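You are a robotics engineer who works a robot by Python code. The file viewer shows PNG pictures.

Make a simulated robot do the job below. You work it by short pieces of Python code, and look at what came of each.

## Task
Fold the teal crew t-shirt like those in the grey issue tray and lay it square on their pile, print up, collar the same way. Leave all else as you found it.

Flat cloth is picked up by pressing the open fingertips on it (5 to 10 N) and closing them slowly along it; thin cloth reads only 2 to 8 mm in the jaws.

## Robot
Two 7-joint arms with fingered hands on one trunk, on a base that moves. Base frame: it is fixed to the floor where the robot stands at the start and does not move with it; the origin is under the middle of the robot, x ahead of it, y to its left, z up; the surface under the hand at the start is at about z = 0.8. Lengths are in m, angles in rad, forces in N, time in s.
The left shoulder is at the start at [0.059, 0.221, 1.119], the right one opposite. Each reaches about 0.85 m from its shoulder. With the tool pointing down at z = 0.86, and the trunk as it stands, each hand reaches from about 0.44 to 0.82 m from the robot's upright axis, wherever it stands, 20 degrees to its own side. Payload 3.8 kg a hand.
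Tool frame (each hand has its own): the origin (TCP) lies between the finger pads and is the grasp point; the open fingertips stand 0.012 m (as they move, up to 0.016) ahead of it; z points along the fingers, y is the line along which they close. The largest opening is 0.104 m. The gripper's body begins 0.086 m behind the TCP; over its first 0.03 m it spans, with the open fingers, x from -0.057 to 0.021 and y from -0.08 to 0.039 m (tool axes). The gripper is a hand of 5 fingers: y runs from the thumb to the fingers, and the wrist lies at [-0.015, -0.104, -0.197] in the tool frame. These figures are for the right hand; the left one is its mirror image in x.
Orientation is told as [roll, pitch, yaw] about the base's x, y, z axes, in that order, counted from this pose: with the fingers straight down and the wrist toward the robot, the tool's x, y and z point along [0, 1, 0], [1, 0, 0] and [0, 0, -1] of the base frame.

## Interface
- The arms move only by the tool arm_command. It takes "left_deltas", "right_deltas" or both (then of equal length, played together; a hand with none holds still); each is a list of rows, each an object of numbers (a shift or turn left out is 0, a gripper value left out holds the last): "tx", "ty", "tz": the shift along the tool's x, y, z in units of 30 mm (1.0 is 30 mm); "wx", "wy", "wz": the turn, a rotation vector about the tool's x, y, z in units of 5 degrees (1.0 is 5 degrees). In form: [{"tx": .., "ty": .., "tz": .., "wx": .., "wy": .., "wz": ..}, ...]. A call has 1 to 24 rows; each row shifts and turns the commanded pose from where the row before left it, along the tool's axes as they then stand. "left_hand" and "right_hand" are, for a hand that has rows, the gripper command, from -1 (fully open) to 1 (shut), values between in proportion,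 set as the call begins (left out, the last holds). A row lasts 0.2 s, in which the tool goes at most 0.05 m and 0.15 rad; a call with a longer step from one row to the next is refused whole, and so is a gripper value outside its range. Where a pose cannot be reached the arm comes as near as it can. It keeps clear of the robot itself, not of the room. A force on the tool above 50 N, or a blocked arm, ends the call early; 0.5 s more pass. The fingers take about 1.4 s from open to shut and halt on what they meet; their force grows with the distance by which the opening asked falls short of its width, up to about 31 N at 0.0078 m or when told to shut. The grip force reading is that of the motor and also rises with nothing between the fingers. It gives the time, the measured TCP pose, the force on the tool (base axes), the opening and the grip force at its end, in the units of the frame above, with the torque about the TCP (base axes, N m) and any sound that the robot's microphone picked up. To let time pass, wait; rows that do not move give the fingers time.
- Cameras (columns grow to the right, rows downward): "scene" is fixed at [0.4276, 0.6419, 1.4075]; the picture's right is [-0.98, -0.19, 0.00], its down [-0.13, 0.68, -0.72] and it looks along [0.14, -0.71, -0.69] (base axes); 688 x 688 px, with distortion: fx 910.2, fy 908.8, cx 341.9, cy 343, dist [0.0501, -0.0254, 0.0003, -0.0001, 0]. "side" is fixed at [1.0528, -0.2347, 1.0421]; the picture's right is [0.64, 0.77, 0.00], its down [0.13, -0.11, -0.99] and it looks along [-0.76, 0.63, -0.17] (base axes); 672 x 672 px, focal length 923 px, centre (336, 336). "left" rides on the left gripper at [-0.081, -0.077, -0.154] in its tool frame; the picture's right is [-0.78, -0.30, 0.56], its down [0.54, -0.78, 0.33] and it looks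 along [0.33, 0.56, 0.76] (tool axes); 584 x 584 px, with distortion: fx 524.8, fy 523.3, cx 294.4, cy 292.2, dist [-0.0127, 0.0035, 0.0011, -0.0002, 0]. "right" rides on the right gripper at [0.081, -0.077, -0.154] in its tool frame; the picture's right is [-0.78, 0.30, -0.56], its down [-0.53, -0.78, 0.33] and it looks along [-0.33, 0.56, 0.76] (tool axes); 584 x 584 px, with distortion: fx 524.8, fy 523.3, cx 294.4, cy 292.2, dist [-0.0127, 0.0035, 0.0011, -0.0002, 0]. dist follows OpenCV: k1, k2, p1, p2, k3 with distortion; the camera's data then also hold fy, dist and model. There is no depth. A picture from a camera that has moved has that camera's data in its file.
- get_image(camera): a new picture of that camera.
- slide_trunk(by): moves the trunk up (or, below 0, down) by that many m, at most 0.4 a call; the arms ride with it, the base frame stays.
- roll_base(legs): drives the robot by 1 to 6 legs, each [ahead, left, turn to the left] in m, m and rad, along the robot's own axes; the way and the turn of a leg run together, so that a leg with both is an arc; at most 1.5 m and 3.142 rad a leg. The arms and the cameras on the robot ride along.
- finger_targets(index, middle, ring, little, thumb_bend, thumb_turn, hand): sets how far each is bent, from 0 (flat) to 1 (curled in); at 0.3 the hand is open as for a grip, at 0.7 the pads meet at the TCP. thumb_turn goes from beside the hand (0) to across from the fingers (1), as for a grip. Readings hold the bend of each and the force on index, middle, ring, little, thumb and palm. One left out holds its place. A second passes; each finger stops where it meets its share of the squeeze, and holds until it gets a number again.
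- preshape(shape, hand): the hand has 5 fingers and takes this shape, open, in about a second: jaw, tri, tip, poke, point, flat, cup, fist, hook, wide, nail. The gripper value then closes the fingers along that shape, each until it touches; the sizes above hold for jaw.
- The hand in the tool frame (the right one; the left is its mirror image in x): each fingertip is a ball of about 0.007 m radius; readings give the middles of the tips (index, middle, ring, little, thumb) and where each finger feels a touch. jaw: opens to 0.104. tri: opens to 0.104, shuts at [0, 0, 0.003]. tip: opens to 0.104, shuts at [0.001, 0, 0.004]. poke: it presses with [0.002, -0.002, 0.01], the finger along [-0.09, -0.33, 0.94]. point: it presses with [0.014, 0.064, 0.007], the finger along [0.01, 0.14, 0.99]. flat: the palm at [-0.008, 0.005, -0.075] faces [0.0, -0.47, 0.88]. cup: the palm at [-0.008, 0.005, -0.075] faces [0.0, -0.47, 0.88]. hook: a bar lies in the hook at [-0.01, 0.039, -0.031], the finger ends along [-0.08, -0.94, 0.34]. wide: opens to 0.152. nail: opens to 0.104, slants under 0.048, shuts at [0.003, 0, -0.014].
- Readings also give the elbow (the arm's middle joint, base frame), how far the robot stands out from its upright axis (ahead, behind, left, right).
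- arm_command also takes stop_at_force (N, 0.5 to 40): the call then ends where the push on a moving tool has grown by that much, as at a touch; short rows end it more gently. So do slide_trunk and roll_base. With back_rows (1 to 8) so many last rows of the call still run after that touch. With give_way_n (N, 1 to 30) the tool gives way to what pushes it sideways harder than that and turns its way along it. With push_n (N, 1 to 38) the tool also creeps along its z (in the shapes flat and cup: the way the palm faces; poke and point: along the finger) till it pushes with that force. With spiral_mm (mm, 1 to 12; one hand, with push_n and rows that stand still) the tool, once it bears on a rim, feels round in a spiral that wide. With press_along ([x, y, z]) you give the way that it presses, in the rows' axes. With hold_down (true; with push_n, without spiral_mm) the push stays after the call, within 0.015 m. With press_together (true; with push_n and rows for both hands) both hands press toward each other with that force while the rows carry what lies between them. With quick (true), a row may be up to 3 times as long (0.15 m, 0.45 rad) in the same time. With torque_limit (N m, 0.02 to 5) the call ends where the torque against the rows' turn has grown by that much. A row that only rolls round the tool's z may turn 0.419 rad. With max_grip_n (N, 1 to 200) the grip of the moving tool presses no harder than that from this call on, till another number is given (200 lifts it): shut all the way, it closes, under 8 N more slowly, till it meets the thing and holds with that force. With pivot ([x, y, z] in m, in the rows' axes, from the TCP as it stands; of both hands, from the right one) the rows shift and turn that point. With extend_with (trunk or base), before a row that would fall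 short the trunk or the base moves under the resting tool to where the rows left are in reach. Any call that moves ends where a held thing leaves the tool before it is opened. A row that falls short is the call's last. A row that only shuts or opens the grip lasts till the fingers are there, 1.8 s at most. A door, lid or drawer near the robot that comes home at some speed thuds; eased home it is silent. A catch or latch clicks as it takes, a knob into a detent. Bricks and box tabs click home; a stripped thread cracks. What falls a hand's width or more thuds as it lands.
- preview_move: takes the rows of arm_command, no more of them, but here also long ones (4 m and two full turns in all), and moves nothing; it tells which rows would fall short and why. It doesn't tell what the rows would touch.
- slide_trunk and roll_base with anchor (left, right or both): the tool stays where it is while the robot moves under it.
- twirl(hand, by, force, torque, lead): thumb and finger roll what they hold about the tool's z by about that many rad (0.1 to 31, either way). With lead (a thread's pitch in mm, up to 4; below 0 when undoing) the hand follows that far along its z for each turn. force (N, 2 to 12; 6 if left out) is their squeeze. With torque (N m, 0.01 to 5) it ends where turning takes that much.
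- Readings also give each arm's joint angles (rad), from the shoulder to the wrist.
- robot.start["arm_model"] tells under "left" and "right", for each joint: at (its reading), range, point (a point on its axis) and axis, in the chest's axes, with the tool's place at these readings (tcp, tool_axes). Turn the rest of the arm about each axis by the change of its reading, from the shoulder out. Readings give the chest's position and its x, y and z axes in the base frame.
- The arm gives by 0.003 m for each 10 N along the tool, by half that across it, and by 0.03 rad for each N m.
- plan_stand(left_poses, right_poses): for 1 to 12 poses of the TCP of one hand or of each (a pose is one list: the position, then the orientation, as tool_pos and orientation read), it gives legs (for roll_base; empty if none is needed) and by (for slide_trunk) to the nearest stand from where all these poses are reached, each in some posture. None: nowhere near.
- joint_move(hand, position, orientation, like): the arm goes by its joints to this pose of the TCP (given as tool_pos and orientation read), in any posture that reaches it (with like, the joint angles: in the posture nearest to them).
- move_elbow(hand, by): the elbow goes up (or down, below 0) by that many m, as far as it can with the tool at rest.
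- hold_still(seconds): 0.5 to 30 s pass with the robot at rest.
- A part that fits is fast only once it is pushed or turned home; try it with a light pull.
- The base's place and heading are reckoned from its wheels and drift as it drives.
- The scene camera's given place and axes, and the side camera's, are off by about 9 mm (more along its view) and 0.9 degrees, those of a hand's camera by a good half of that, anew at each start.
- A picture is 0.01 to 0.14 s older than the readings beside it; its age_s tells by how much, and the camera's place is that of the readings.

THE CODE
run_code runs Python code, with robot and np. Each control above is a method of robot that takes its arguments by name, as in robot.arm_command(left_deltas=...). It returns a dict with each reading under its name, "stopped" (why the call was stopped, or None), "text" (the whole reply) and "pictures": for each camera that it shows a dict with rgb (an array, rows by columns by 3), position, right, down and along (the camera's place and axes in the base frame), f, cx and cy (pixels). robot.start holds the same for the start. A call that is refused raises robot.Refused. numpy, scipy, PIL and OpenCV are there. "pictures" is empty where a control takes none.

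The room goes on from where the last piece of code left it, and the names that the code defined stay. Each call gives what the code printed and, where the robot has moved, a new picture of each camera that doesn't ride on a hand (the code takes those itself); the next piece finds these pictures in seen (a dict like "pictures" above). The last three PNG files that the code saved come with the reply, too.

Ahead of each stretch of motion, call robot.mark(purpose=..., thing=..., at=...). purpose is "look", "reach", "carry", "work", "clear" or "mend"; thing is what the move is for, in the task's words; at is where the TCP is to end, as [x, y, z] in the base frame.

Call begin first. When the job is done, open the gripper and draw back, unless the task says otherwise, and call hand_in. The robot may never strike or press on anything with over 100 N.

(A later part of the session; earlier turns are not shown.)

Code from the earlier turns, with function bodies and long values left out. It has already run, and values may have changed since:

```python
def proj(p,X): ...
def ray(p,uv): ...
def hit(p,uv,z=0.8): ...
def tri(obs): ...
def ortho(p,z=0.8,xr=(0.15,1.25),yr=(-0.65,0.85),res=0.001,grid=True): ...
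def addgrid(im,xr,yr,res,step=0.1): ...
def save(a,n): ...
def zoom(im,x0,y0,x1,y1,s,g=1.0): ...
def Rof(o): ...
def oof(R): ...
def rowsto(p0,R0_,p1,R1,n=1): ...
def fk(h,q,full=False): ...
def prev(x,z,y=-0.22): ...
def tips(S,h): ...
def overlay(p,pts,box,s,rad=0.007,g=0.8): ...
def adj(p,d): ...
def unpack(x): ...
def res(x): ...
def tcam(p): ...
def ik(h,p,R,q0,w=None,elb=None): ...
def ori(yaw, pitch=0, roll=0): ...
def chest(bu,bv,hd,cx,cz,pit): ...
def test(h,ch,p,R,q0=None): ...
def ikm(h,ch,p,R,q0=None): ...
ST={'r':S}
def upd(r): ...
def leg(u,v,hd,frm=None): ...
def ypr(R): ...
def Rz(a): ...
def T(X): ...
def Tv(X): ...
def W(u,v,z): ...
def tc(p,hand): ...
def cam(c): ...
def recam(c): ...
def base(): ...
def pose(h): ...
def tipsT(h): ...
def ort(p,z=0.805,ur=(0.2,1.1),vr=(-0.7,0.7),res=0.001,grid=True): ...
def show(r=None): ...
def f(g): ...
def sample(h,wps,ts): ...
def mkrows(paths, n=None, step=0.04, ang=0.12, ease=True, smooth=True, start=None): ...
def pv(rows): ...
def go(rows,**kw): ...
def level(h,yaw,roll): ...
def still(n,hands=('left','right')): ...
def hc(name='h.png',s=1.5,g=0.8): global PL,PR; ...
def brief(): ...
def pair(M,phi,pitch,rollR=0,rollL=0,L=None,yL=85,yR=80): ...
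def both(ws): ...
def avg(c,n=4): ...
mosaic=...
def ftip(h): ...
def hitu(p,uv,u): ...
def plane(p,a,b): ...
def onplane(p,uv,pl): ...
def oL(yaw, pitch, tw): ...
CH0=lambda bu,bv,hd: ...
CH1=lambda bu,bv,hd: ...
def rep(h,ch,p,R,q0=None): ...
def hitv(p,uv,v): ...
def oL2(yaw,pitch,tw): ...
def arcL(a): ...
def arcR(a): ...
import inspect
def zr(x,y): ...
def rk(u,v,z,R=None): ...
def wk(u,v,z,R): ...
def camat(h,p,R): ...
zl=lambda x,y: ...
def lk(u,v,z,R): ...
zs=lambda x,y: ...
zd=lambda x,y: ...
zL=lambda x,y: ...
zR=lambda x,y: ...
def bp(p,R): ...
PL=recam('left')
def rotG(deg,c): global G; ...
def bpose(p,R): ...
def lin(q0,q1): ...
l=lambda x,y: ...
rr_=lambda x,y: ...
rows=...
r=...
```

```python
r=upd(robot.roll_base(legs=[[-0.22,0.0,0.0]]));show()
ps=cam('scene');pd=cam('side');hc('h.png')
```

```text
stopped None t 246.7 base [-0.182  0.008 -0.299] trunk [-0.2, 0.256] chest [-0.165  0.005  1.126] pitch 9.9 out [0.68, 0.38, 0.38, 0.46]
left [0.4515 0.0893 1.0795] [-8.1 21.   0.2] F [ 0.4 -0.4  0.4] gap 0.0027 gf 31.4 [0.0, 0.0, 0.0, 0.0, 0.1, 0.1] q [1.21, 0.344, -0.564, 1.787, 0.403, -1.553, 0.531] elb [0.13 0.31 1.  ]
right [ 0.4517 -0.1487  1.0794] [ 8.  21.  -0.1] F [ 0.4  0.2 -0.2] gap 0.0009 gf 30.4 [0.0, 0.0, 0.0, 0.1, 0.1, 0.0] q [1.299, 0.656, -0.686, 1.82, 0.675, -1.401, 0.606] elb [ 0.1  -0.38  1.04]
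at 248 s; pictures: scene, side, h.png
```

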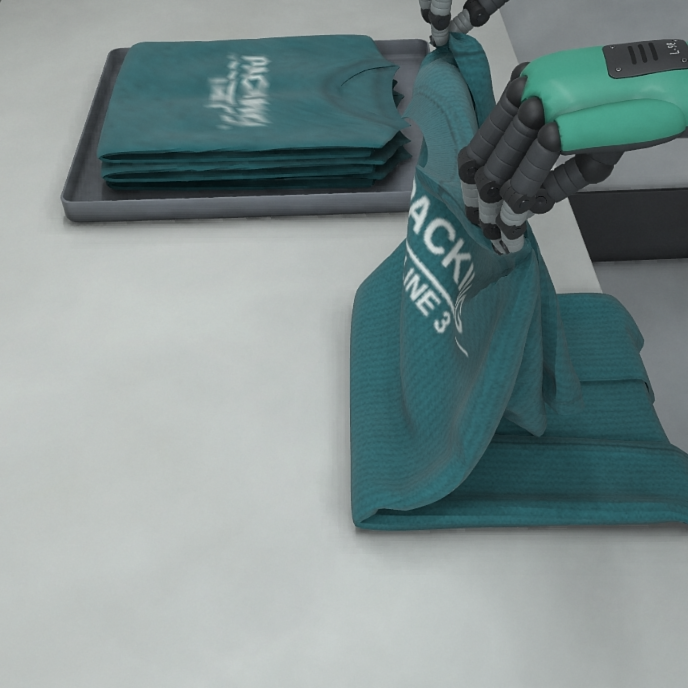

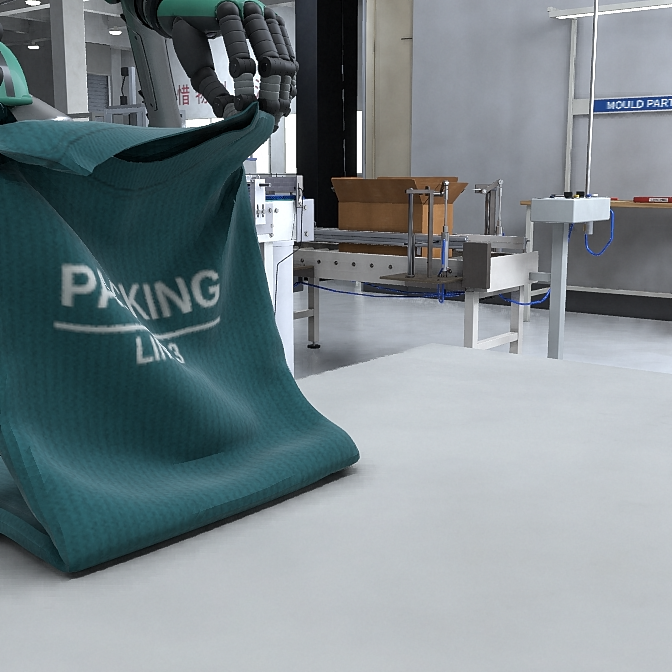

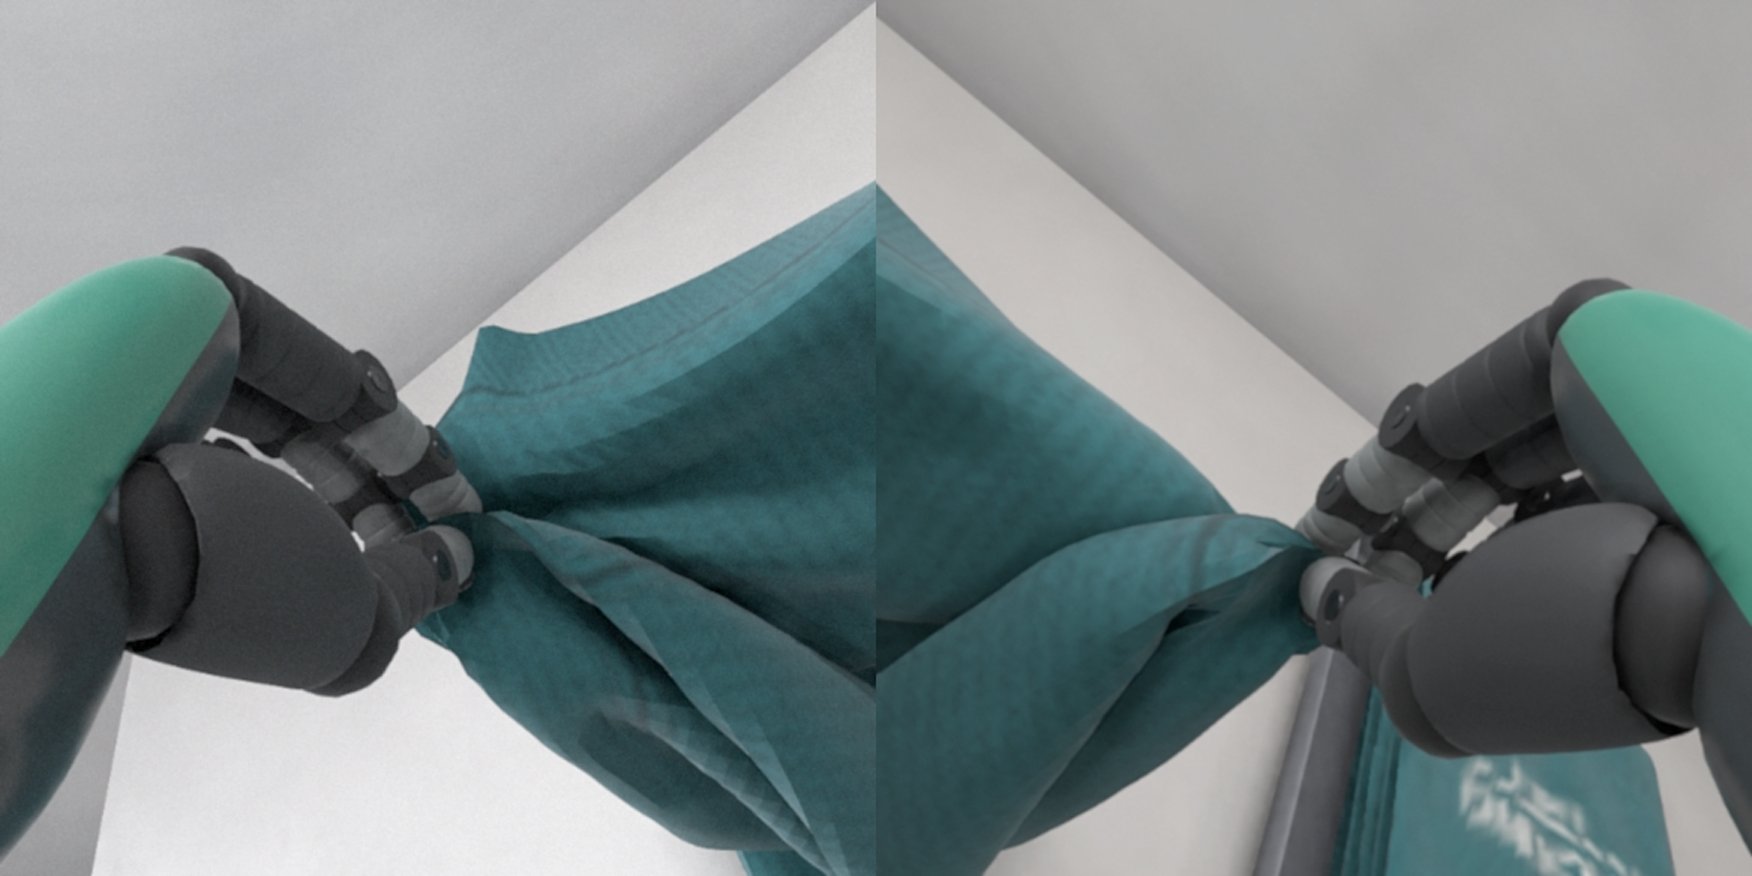

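```python
print([np.round(hit(ps,uv,0.812),3) for uv in [(351,520),(350,420),(351,310)]])
wp=[(0.39,1.005,46,0.004),(0.325,0.92,66,0.009),(0.266,0.85,82,0.013)]
rows=mkrows({'left':[(np.array([u,0.09+dv,z]),ori(-8,p,0)) for u,z,p,dv in wp],'right':[(np.array([u,-0.148+dv,z]),ori(8,p,0)) for u,z,p,dv in wp]},step=0.025,ang=0.1)
r=pv(rows)
if 'every row' in r['text']:
    go(rows)
    ps=cam('scene');pd=cam('side');hc('h.png')
    save(mosaic([ps],z=0.825,vr=(-0.25,0.25),ur=(0.15,0.7),res=0.0005),'m.png')
```

```text
[array([0.543, 0.116, 0.812]), array([0.539, 0.013, 0.812]), array([ 0.531, -0.13 ,  0.812])]
14 rows: ['every row is in reach']
stopped None t 253.5 base [-0.182  0.008 -0.299] trunk [-0.2, 0.256] chest [-0.163  0.005  1.126] pitch 9.9 out [0.47, 0.38, 0.46, 0.49]
left [0.267  0.1025 0.849 ] [-9.  81.7 -1.1] F [-0.2 -0.3  1.2] gap 0.0027 gf 31.1 [0.1, 0.0, 0.0, 0.1, 0.1, 0.1] q [-0.016, 0.634, -0.782, 1.946, -2.082, -1.009, 2.257] elb [-0.15  0.38  0.87]
right [ 0.2669 -0.1348  0.8492] [ 6.8 81.9 -1.3] F [0.8 0.  0.4] gap 0.0009 gf 30.7 [0.1, 0.1, 0.0, 0.1, 0.1, 0.1] q [0.002, 0.777, -0.791, 1.963, -2.018, -1.073, 2.327] elb [-0.14 -0.41  0.9 ]
  extra {"left joints allow a turn about the tool's z of": [2.443, -1.92], "right joints allow a turn about the tool's z of": [2.618, -2.793]}
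at 254 s; pictures: scene, side, h.png, m.png
```

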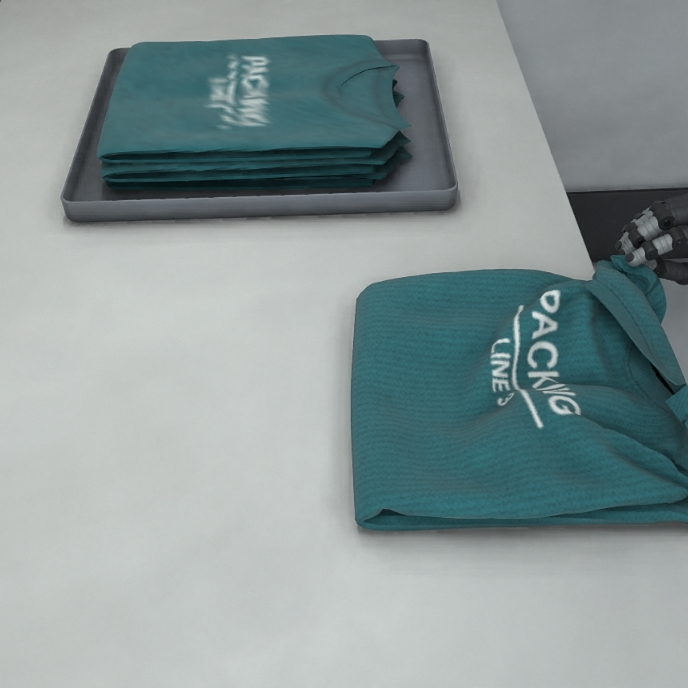

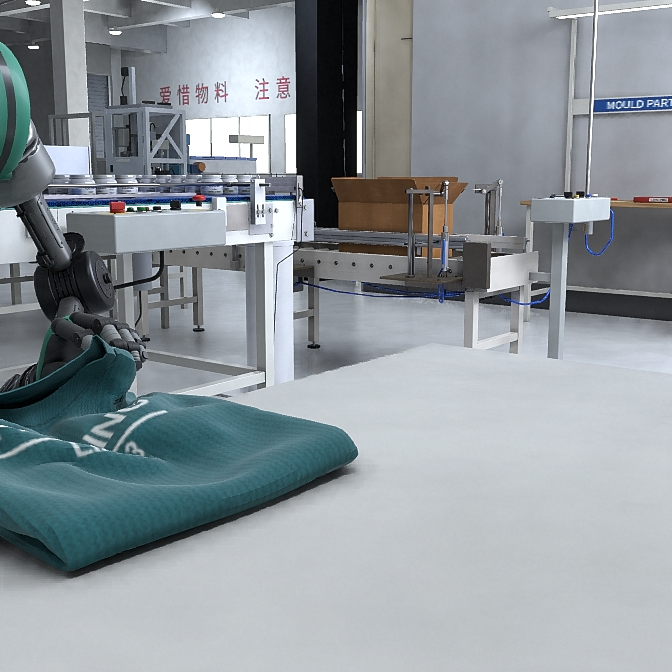

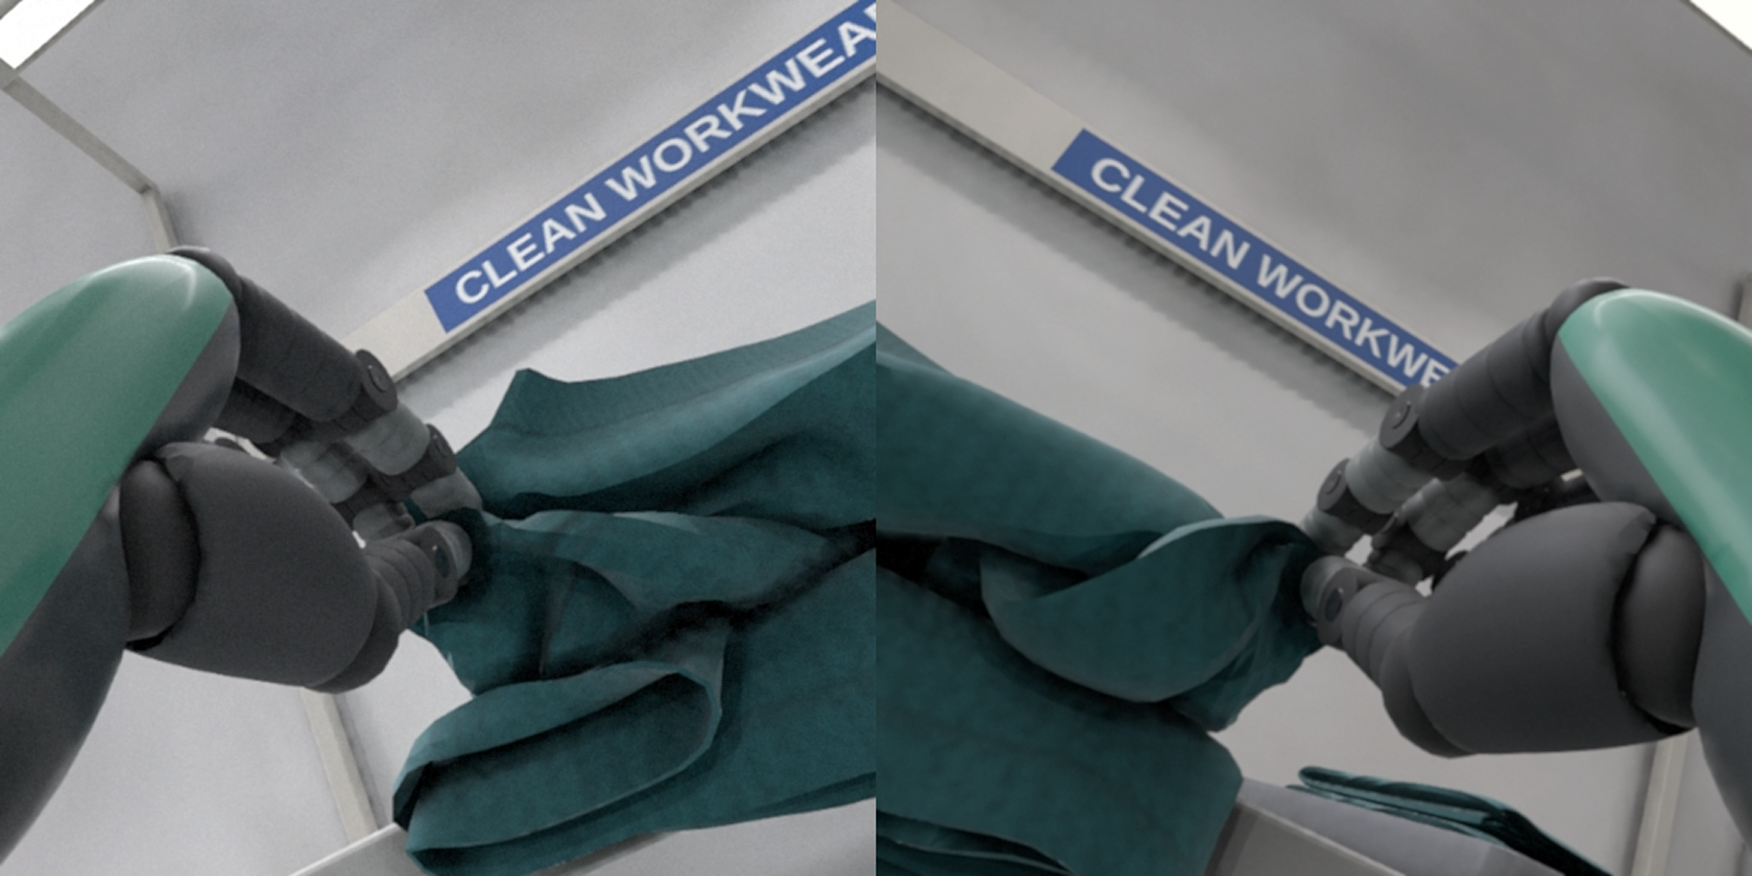

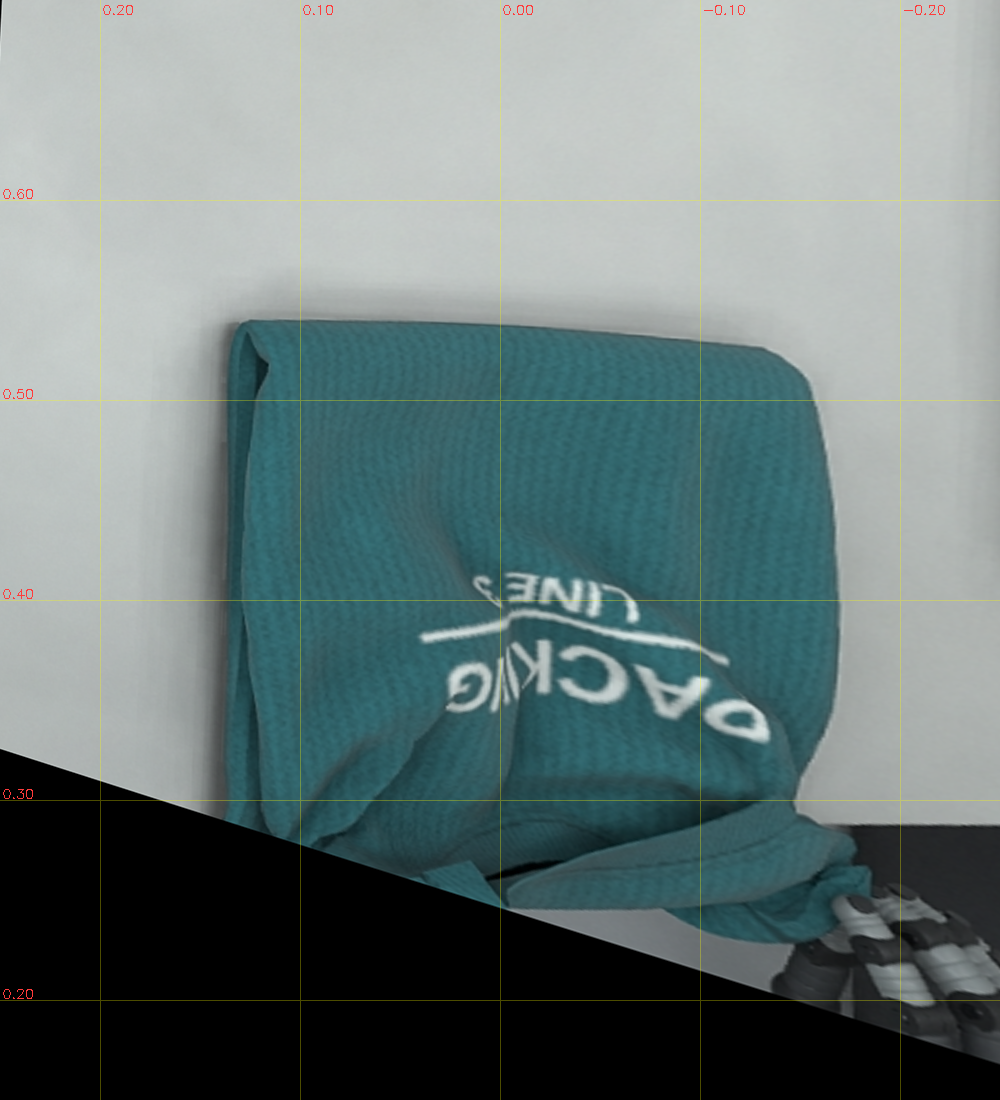

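```python
show()
ps=cam('scene'); pd=cam('side')
save(ps['rgb'],'a_scene'); save(pd['rgb'],'a_side')
import inspect
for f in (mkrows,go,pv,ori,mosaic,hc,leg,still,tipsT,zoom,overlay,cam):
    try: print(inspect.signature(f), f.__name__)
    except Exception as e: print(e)
print(tipsT('left')); print(tipsT('right'))
```

```text
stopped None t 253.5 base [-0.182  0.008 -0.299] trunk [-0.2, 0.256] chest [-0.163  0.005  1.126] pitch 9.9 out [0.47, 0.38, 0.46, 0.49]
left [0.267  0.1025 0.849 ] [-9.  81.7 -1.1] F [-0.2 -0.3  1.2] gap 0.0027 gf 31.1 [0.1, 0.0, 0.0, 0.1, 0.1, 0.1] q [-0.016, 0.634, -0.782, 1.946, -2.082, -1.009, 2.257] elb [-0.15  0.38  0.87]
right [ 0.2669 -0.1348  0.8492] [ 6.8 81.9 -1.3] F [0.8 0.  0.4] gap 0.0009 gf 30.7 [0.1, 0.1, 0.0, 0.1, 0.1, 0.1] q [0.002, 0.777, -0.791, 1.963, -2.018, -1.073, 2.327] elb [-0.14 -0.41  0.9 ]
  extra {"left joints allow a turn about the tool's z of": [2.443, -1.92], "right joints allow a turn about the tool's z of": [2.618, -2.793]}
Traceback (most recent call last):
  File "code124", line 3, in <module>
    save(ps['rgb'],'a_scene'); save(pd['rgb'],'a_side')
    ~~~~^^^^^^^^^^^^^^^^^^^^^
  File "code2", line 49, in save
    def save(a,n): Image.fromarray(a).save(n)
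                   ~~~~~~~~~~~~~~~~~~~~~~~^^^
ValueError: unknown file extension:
at 254 s; pictures: none, as the robot has not moved
```

```python
save(ps['rgb'],'a_scene.png'); save(pd['rgb'],'a_side.png')
print(tipsT('left')); print(tipsT('right'))
hc('a_hands.png')
```

```text
[[0.27259634 0.09493614 0.86034707]
 [0.27284393 0.11338743 0.85709458]
 [0.27113192 0.13080066 0.85329216]
 [0.26207613 0.14638971 0.85677129]
 [0.26679966 0.10132846 0.84889776]]
[[ 0.27252213 -0.12838109  0.86142289]
 [ 0.27253542 -0.14623404  0.85455105]
 [ 0.27158322 -0.16140518  0.8507001 ]
 [ 0.26134964 -0.17892351  0.85446733]
 [ 0.26570025 -0.13507169  0.85139155]]
at 254 s; pictures: a_scene.png, a_side.png, a_hands.png
```

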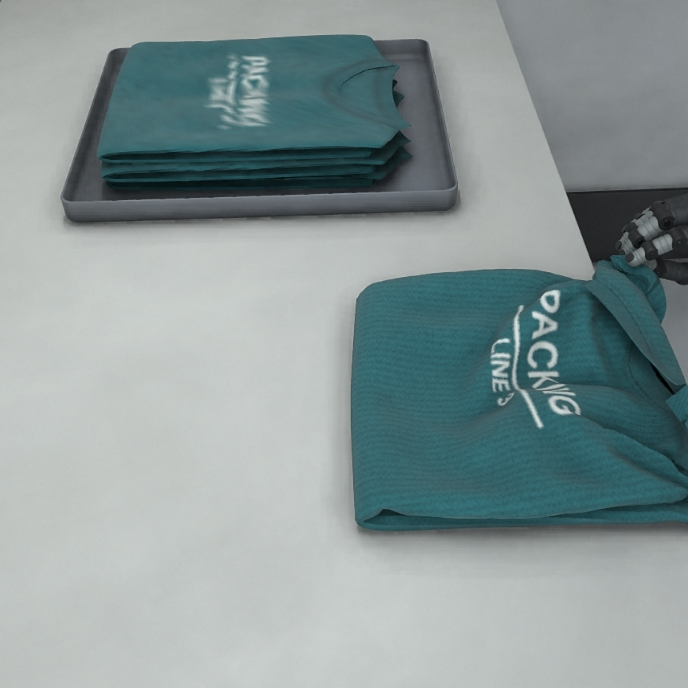

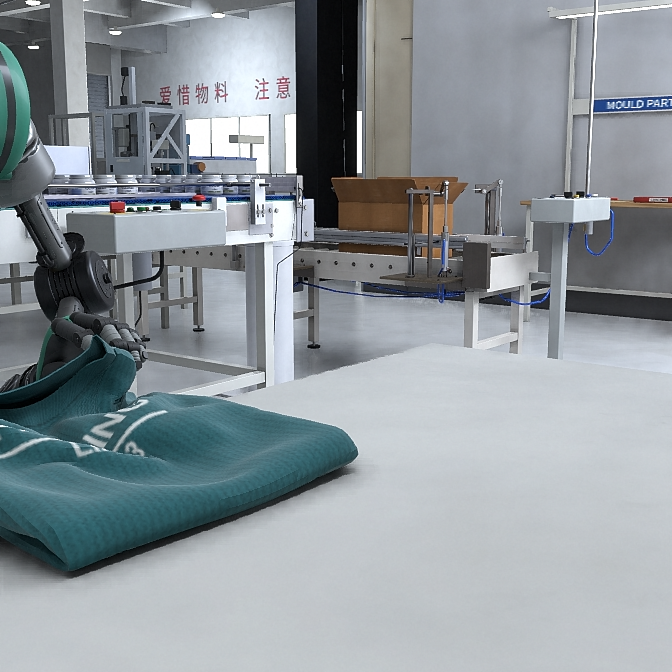

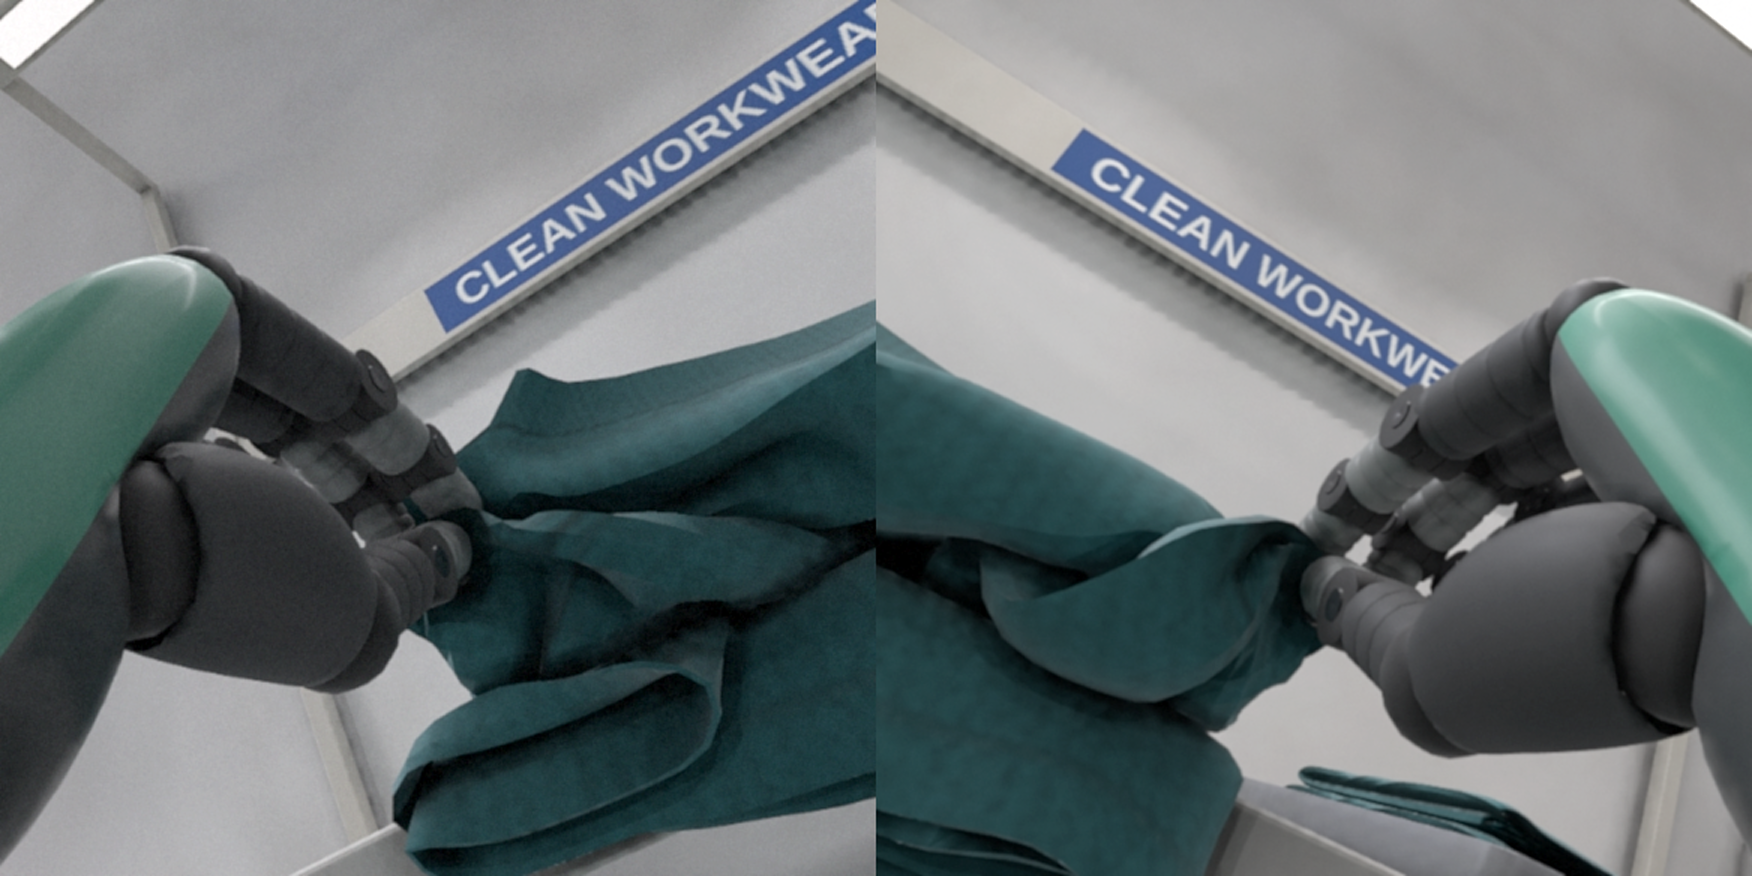

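```python
z1=zoom(ps['rgb'],330,170,688,560,3,0.8)
print(type(z1))
save(z1,'b1.png')
m=mosaic([ps],z=0.83,ur=(0.15,0.9),vr=(-0.75,0.25),res=0.001)
print(type(m)); save(m,'b2.png')
save(zoom(pd['rgb'],0,290,380,590,3,0.8),'b3.png')
```

```text
<class 'numpy.ndarray'>
<class 'numpy.ndarray'>
at 254 s; pictures: b1.png, b2.png, b3.png
```

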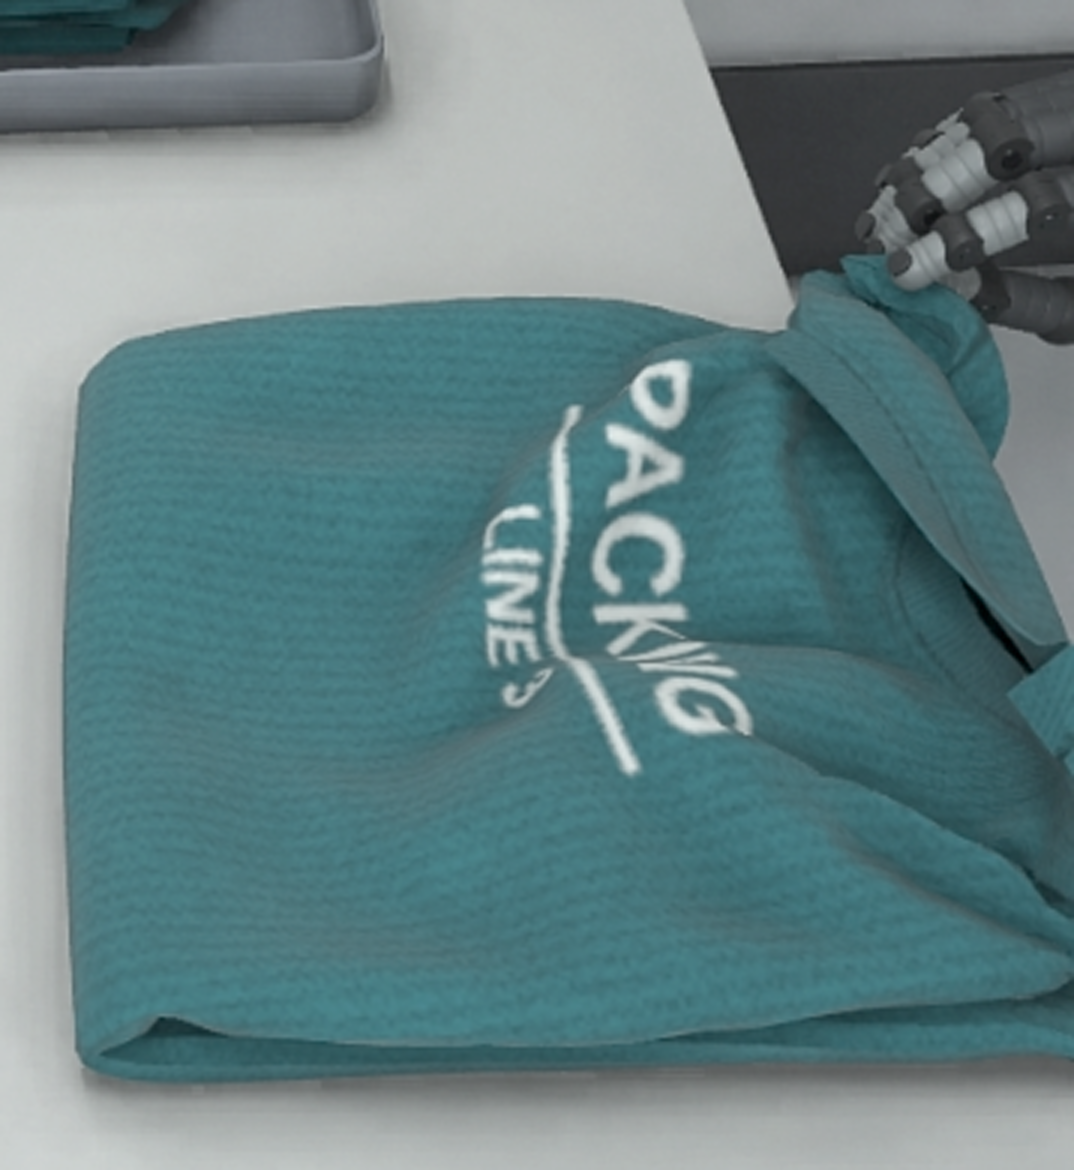

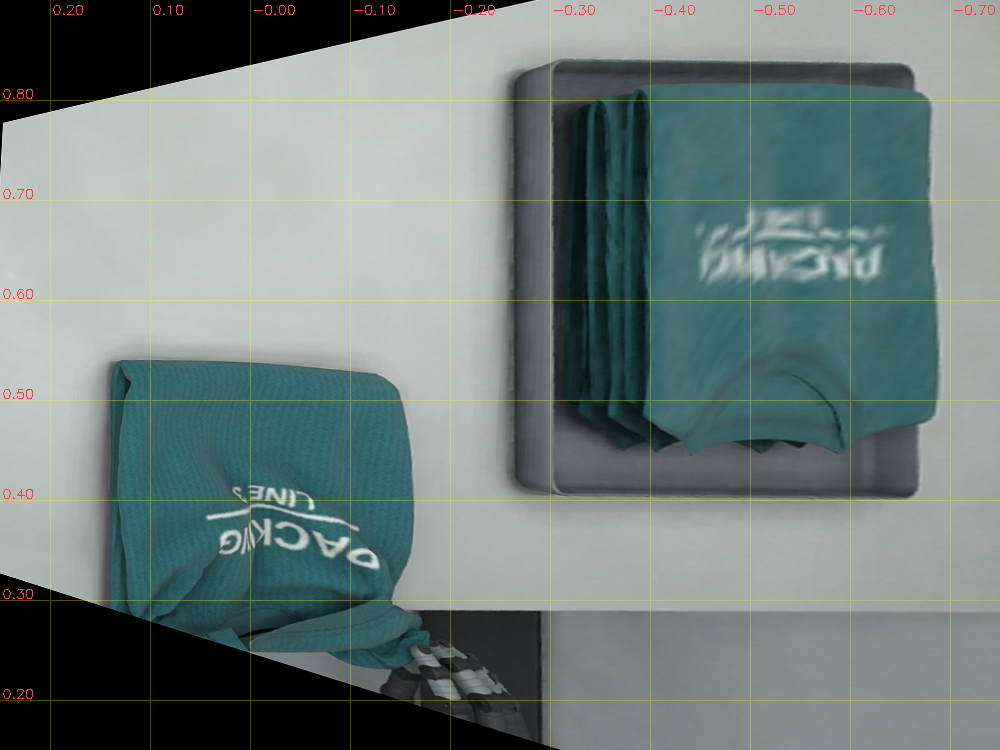

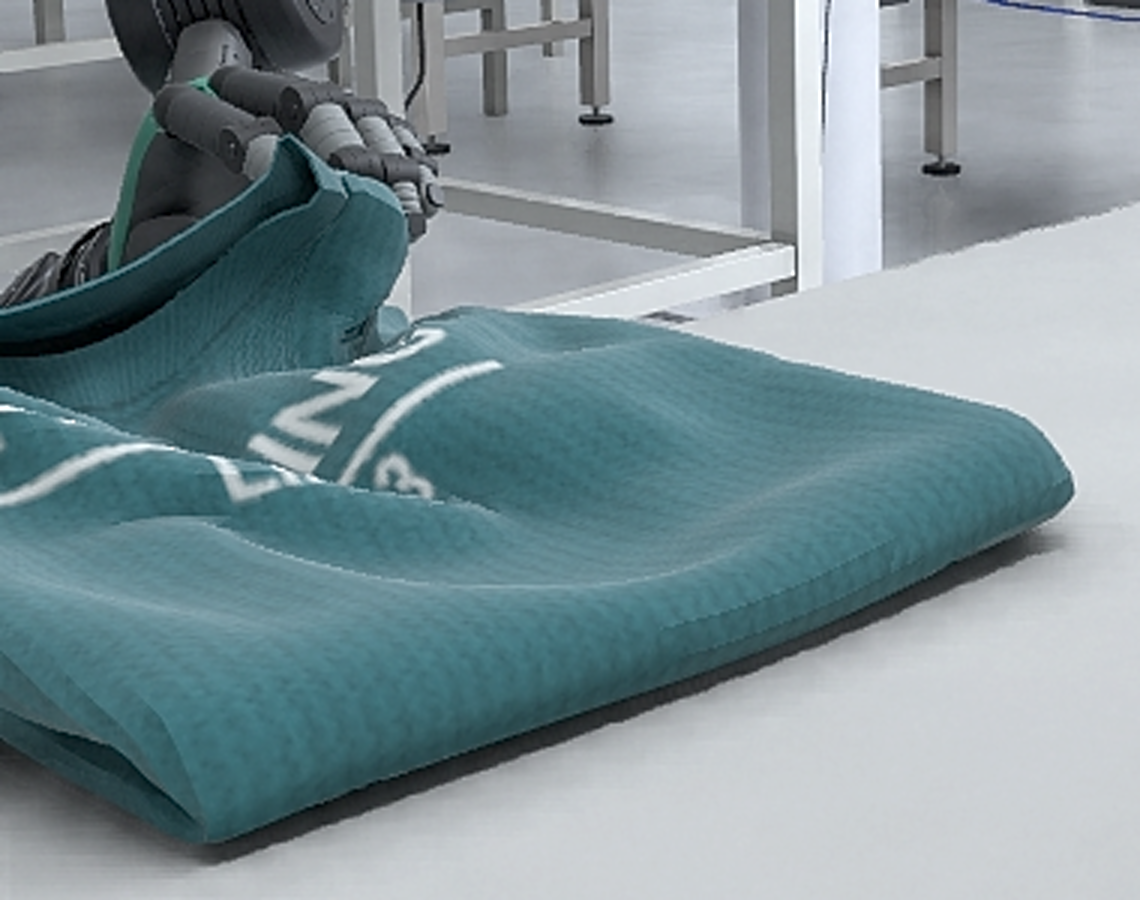

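```python
pl,Rl=pose('left'); pr,Rr=pose('right')
tl=np.array([0.232,0.112,0.835]); tr=np.array([0.232,-0.130,0.835])
rows=mkrows({'left':[(tl,ori(-8,85,0))],'right':[(tr,ori(8,85,0))]},n=5)
print(pv(rows))
```

```text
5 rows: ['every row is in reach']
{'stopped': None, 'text': 'every row is in reach\nleft fingertips at the last pose, as now bent (base frame): [[0.215, 0.148, 0.846], [0.211, 0.165, 0.843], [0.206, 0.182, 0.838], [0.193, 0.196, 0.841], [0.208, 0.153, 0.835]]\nright fingertips at the last pose, as now bent (base frame): [[0.266, -0.076, 0.847], [0.269, -0.093, 0.84], [0.272, -0.108, 0.837], [0.266, -0.127, 0.84], [0.261, -0.083, 0.836]]', 'every row is in reach': '', 'left fingertips at the last pose, as now bent (base frame)': [[0.215, 0.148, 0.846], [0.211, 0.165, 0.843], [0.206, 0.182, 0.838], [0.193, 0.196, 0.841], [0.208, 0.153, 0.835]], 'right fingertips at the last pose, as now bent (base frame)': [[0.266, -0.076, 0.847], [0.269, -0.093, 0.84], [0.272, -0.108, 0.837], [0.266, -0.127, 0.84], [0.261, -0.083, 0.836]], 'pictures': {}}
at 254 s; pictures: scene, side
```

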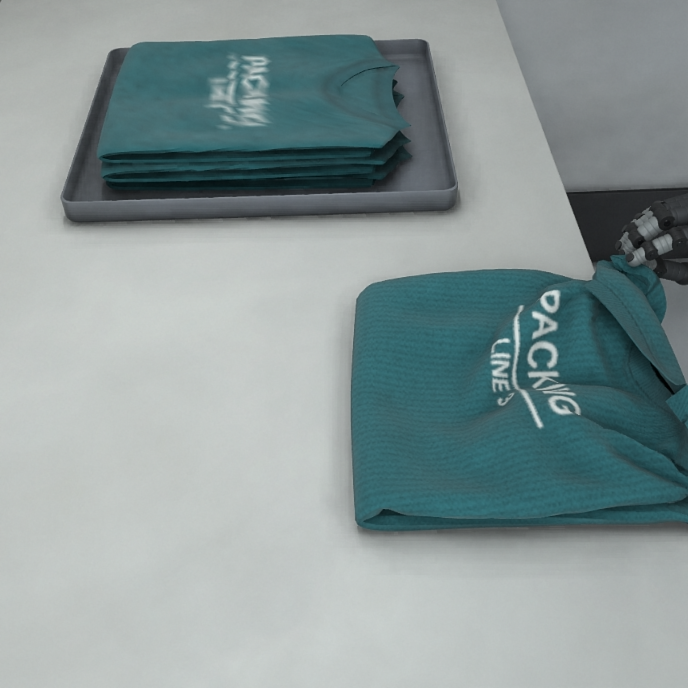

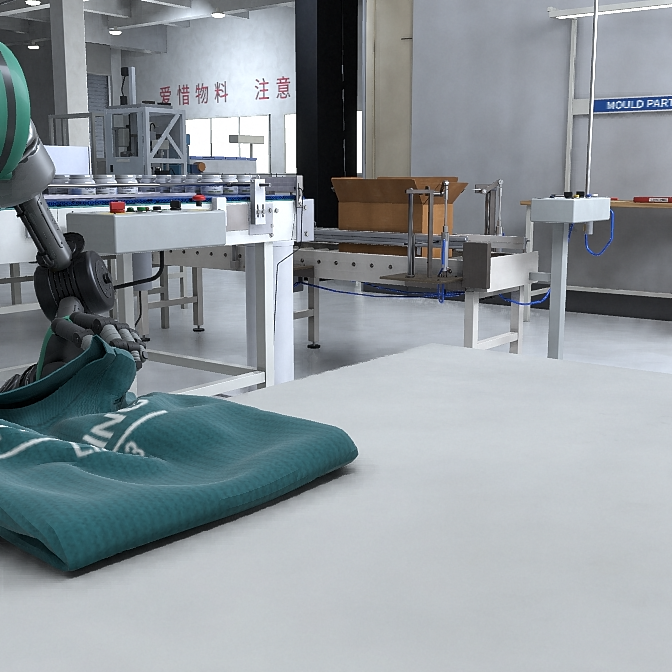

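```python
robot.mark(purpose='work',thing='teal crew t-shirt (half fold)',at=W(0.232,0.112,0.835).tolist())
r=go(rows); show()
hc('h.png')
```

```text
stopped None t 254.9 base [-0.182  0.008 -0.299] trunk [-0.2, 0.256] chest [-0.163  0.005  1.126] pitch 9.9 out [0.43, 0.38, 0.46, 0.49]
left [0.2322 0.1123 0.8348] [-2.6 85.3  5.3] F [ 0.3 -0.7  1.2] gap 0.0027 gf 30.6 [0.1, 0.1, 0.1, 0.0, 0.0, 0.0] q [-0.059, 0.668, -0.831, 1.901, -2.182, -1.164, 2.335] elb [-0.16  0.39  0.88]
right [ 0.2321 -0.1304  0.8344] [12.5 85.2  4.5] F [ 0.9 -0.   0.3] gap 0.0009 gf 30.8 [0.1, 0.0, 0.0, 0.0, 0.0, 0.0] q [-0.038, 0.768, -0.848, 1.916, -2.129, -1.201, 2.358] elb [-0.15 -0.4   0.9 ]
  extra {"left joints allow a turn about the tool's z of": [2.443, -1.571], "right joints allow a turn about the tool's z of": [1.571, -1.745]}
stopped None t 254.9 base [-0.182  0.008 -0.299] trunk [-0.2, 0.256] chest [-0.163  0.005  1.126] pitch 9.9 out [0.43, 0.38, 0.46, 0.49]
left [0.2322 0.1123 0.8348] [-2.6 85.3  5.3] F [ 0.3 -0.7  1.2] gap 0.0027 gf 30.6 [0.1, 0.1, 0.1, 0.0, 0.0, 0.0] q [-0.059, 0.668, -0.831, 1.901, -2.182, -1.164, 2.335] elb [-0.16  0.39  0.88]
right [ 0.2321 -0.1304  0.8344] [12.5 85.2  4.5] F [ 0.9 -0.   0.3] gap 0.0009 gf 30.8 [0.1, 0.0, 0.0, 0.0, 0.0, 0.0] q [-0.038, 0.768, -0.848, 1.916, -2.129, -1.201, 2.358] elb [-0.15 -0.4   0.9 ]
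  extra {"left joints allow a turn about the tool's z of": [2.443, -1.571], "right joints allow a turn about the tool's z of": [1.571, -1.745]}
at 256 s; pictures: scene, side, h.png
```

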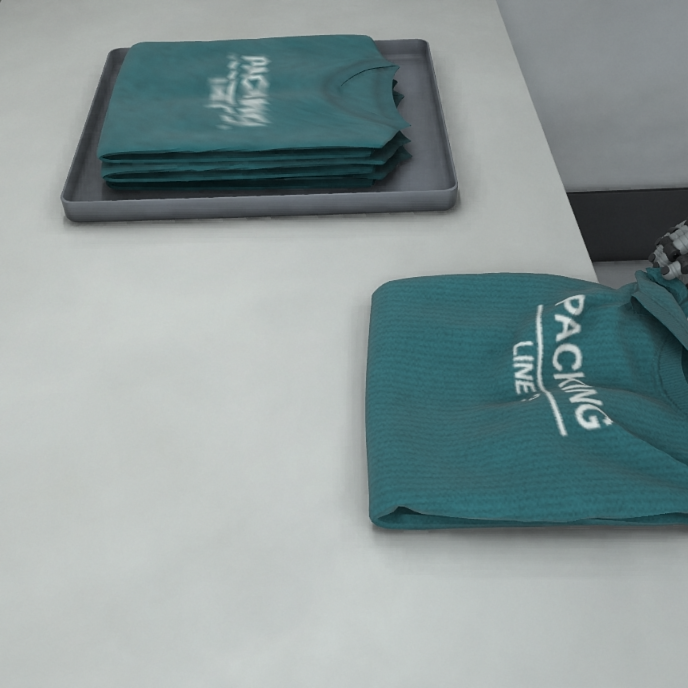

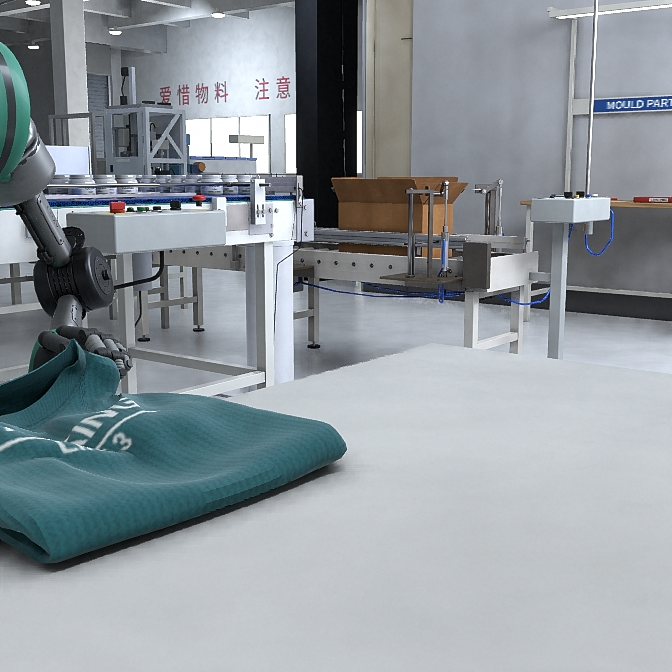

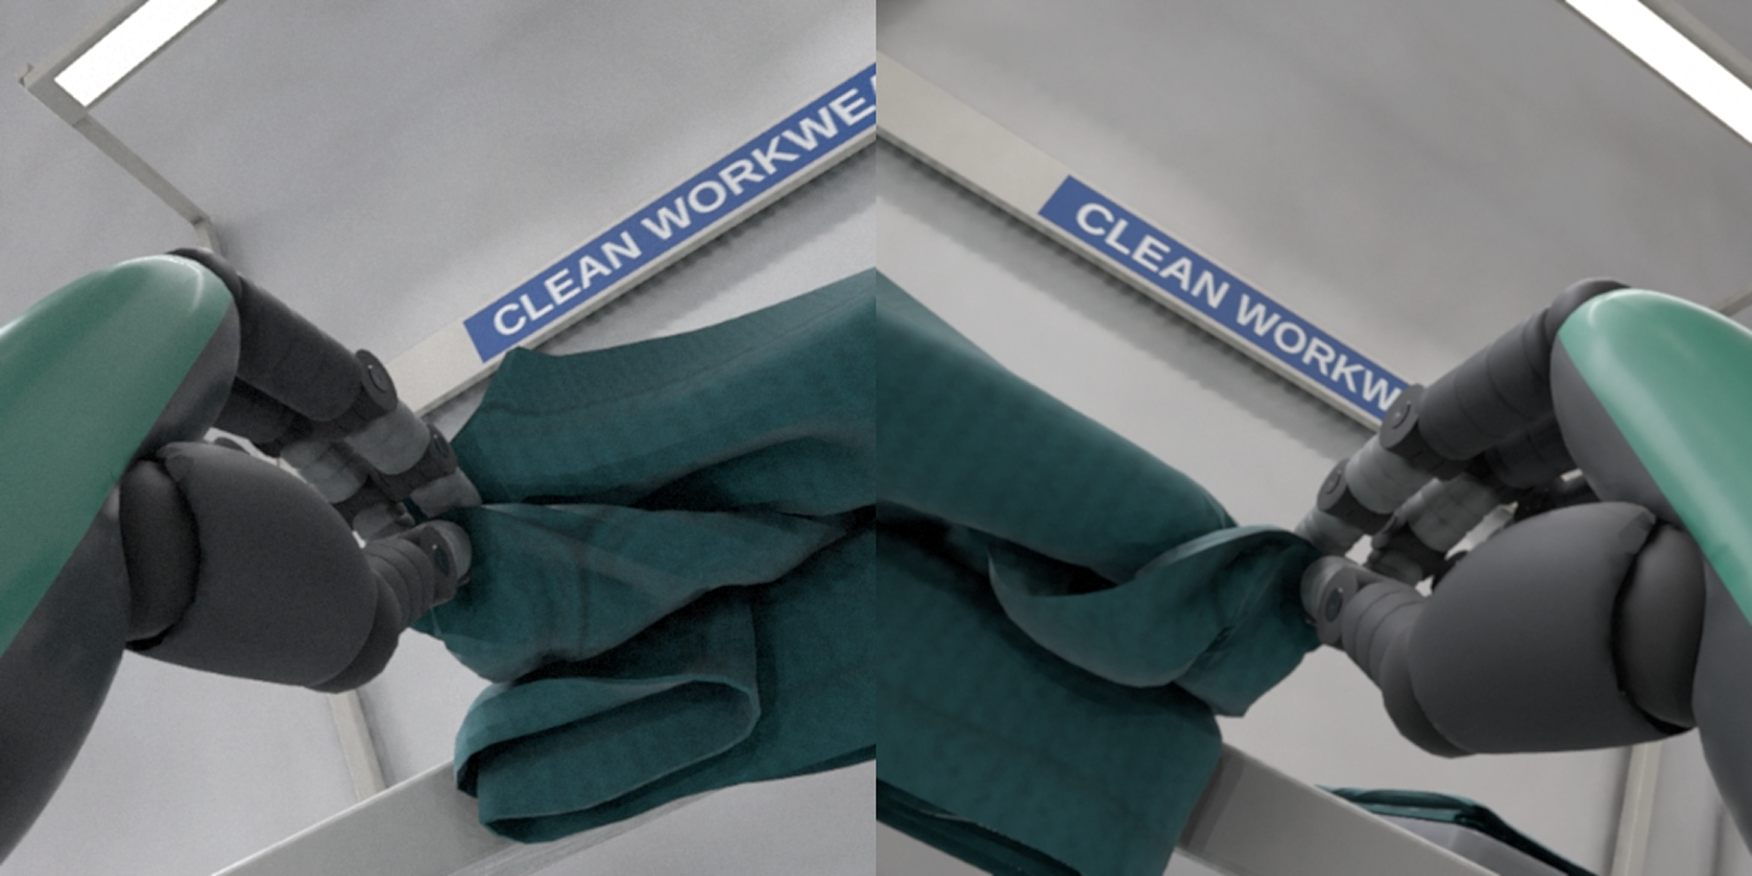

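```python
ps=cam('scene'); pd=cam('side')
save(zoom(ps['rgb'],330,170,688,560,3,0.8),'b1.png')
m=mosaic([ps],z=0.83,ur=(0.15,0.9),vr=(-0.75,0.25),res=0.001); save(m,'b2.png')
save(zoom(pd['rgb'],0,290,380,590,3,0.8),'b3.png')
# hem corner in left cam
for nm,uv in [('hem loop outer',(462,780)),('hem loop inner',(755,700)),('hem low corner',(490,832)),('collar tip L',(517,349))]:
    print(nm, [np.round(hitv(PL,(uv[0]/1.5,uv[1]/1.5),v),3) for v in (0.13,0.11,0.08,0.05,0.02)])
print('collar tip L tri', tri([(PL,(517/1.5,349/1.5)),(pd,(73,340))]))
```

```text
hem loop outer [array([0.247, 0.13 , 0.79 ]), array([0.198, 0.11 , 0.784]), array([0.125, 0.08 , 0.775]), array([0.052, 0.05 , 0.766]), array([-0.02 ,  0.02 ,  0.757])]
hem loop inner [array([1.82 , 0.13 , 0.894]), array([1.349, 0.11 , 0.86 ]), array([0.642, 0.08 , 0.809]), array([-0.064,  0.05 ,  0.759]), array([-0.771,  0.02 ,  0.708])]
hem low corner [array([0.253, 0.13 , 0.778]), array([0.202, 0.11 , 0.776]), array([0.127, 0.08 , 0.771]), array([0.052, 0.05 , 0.767]), array([-0.023,  0.02 ,  0.763])]
collar tip L [array([0.784, 0.13 , 1.229]), array([0.591, 0.11 , 1.105]), array([0.302, 0.08 , 0.92 ]), array([0.012, 0.05 , 0.734]), array([-0.277,  0.02 ,  0.548])]
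collar tip L tri (array([0.23807383, 0.07284865, 0.88026685]), [array([-0.4, -3.9]), array([1.1, 1.2])])
at 256 s; pictures: b1.png, b2.png, b3.png
```

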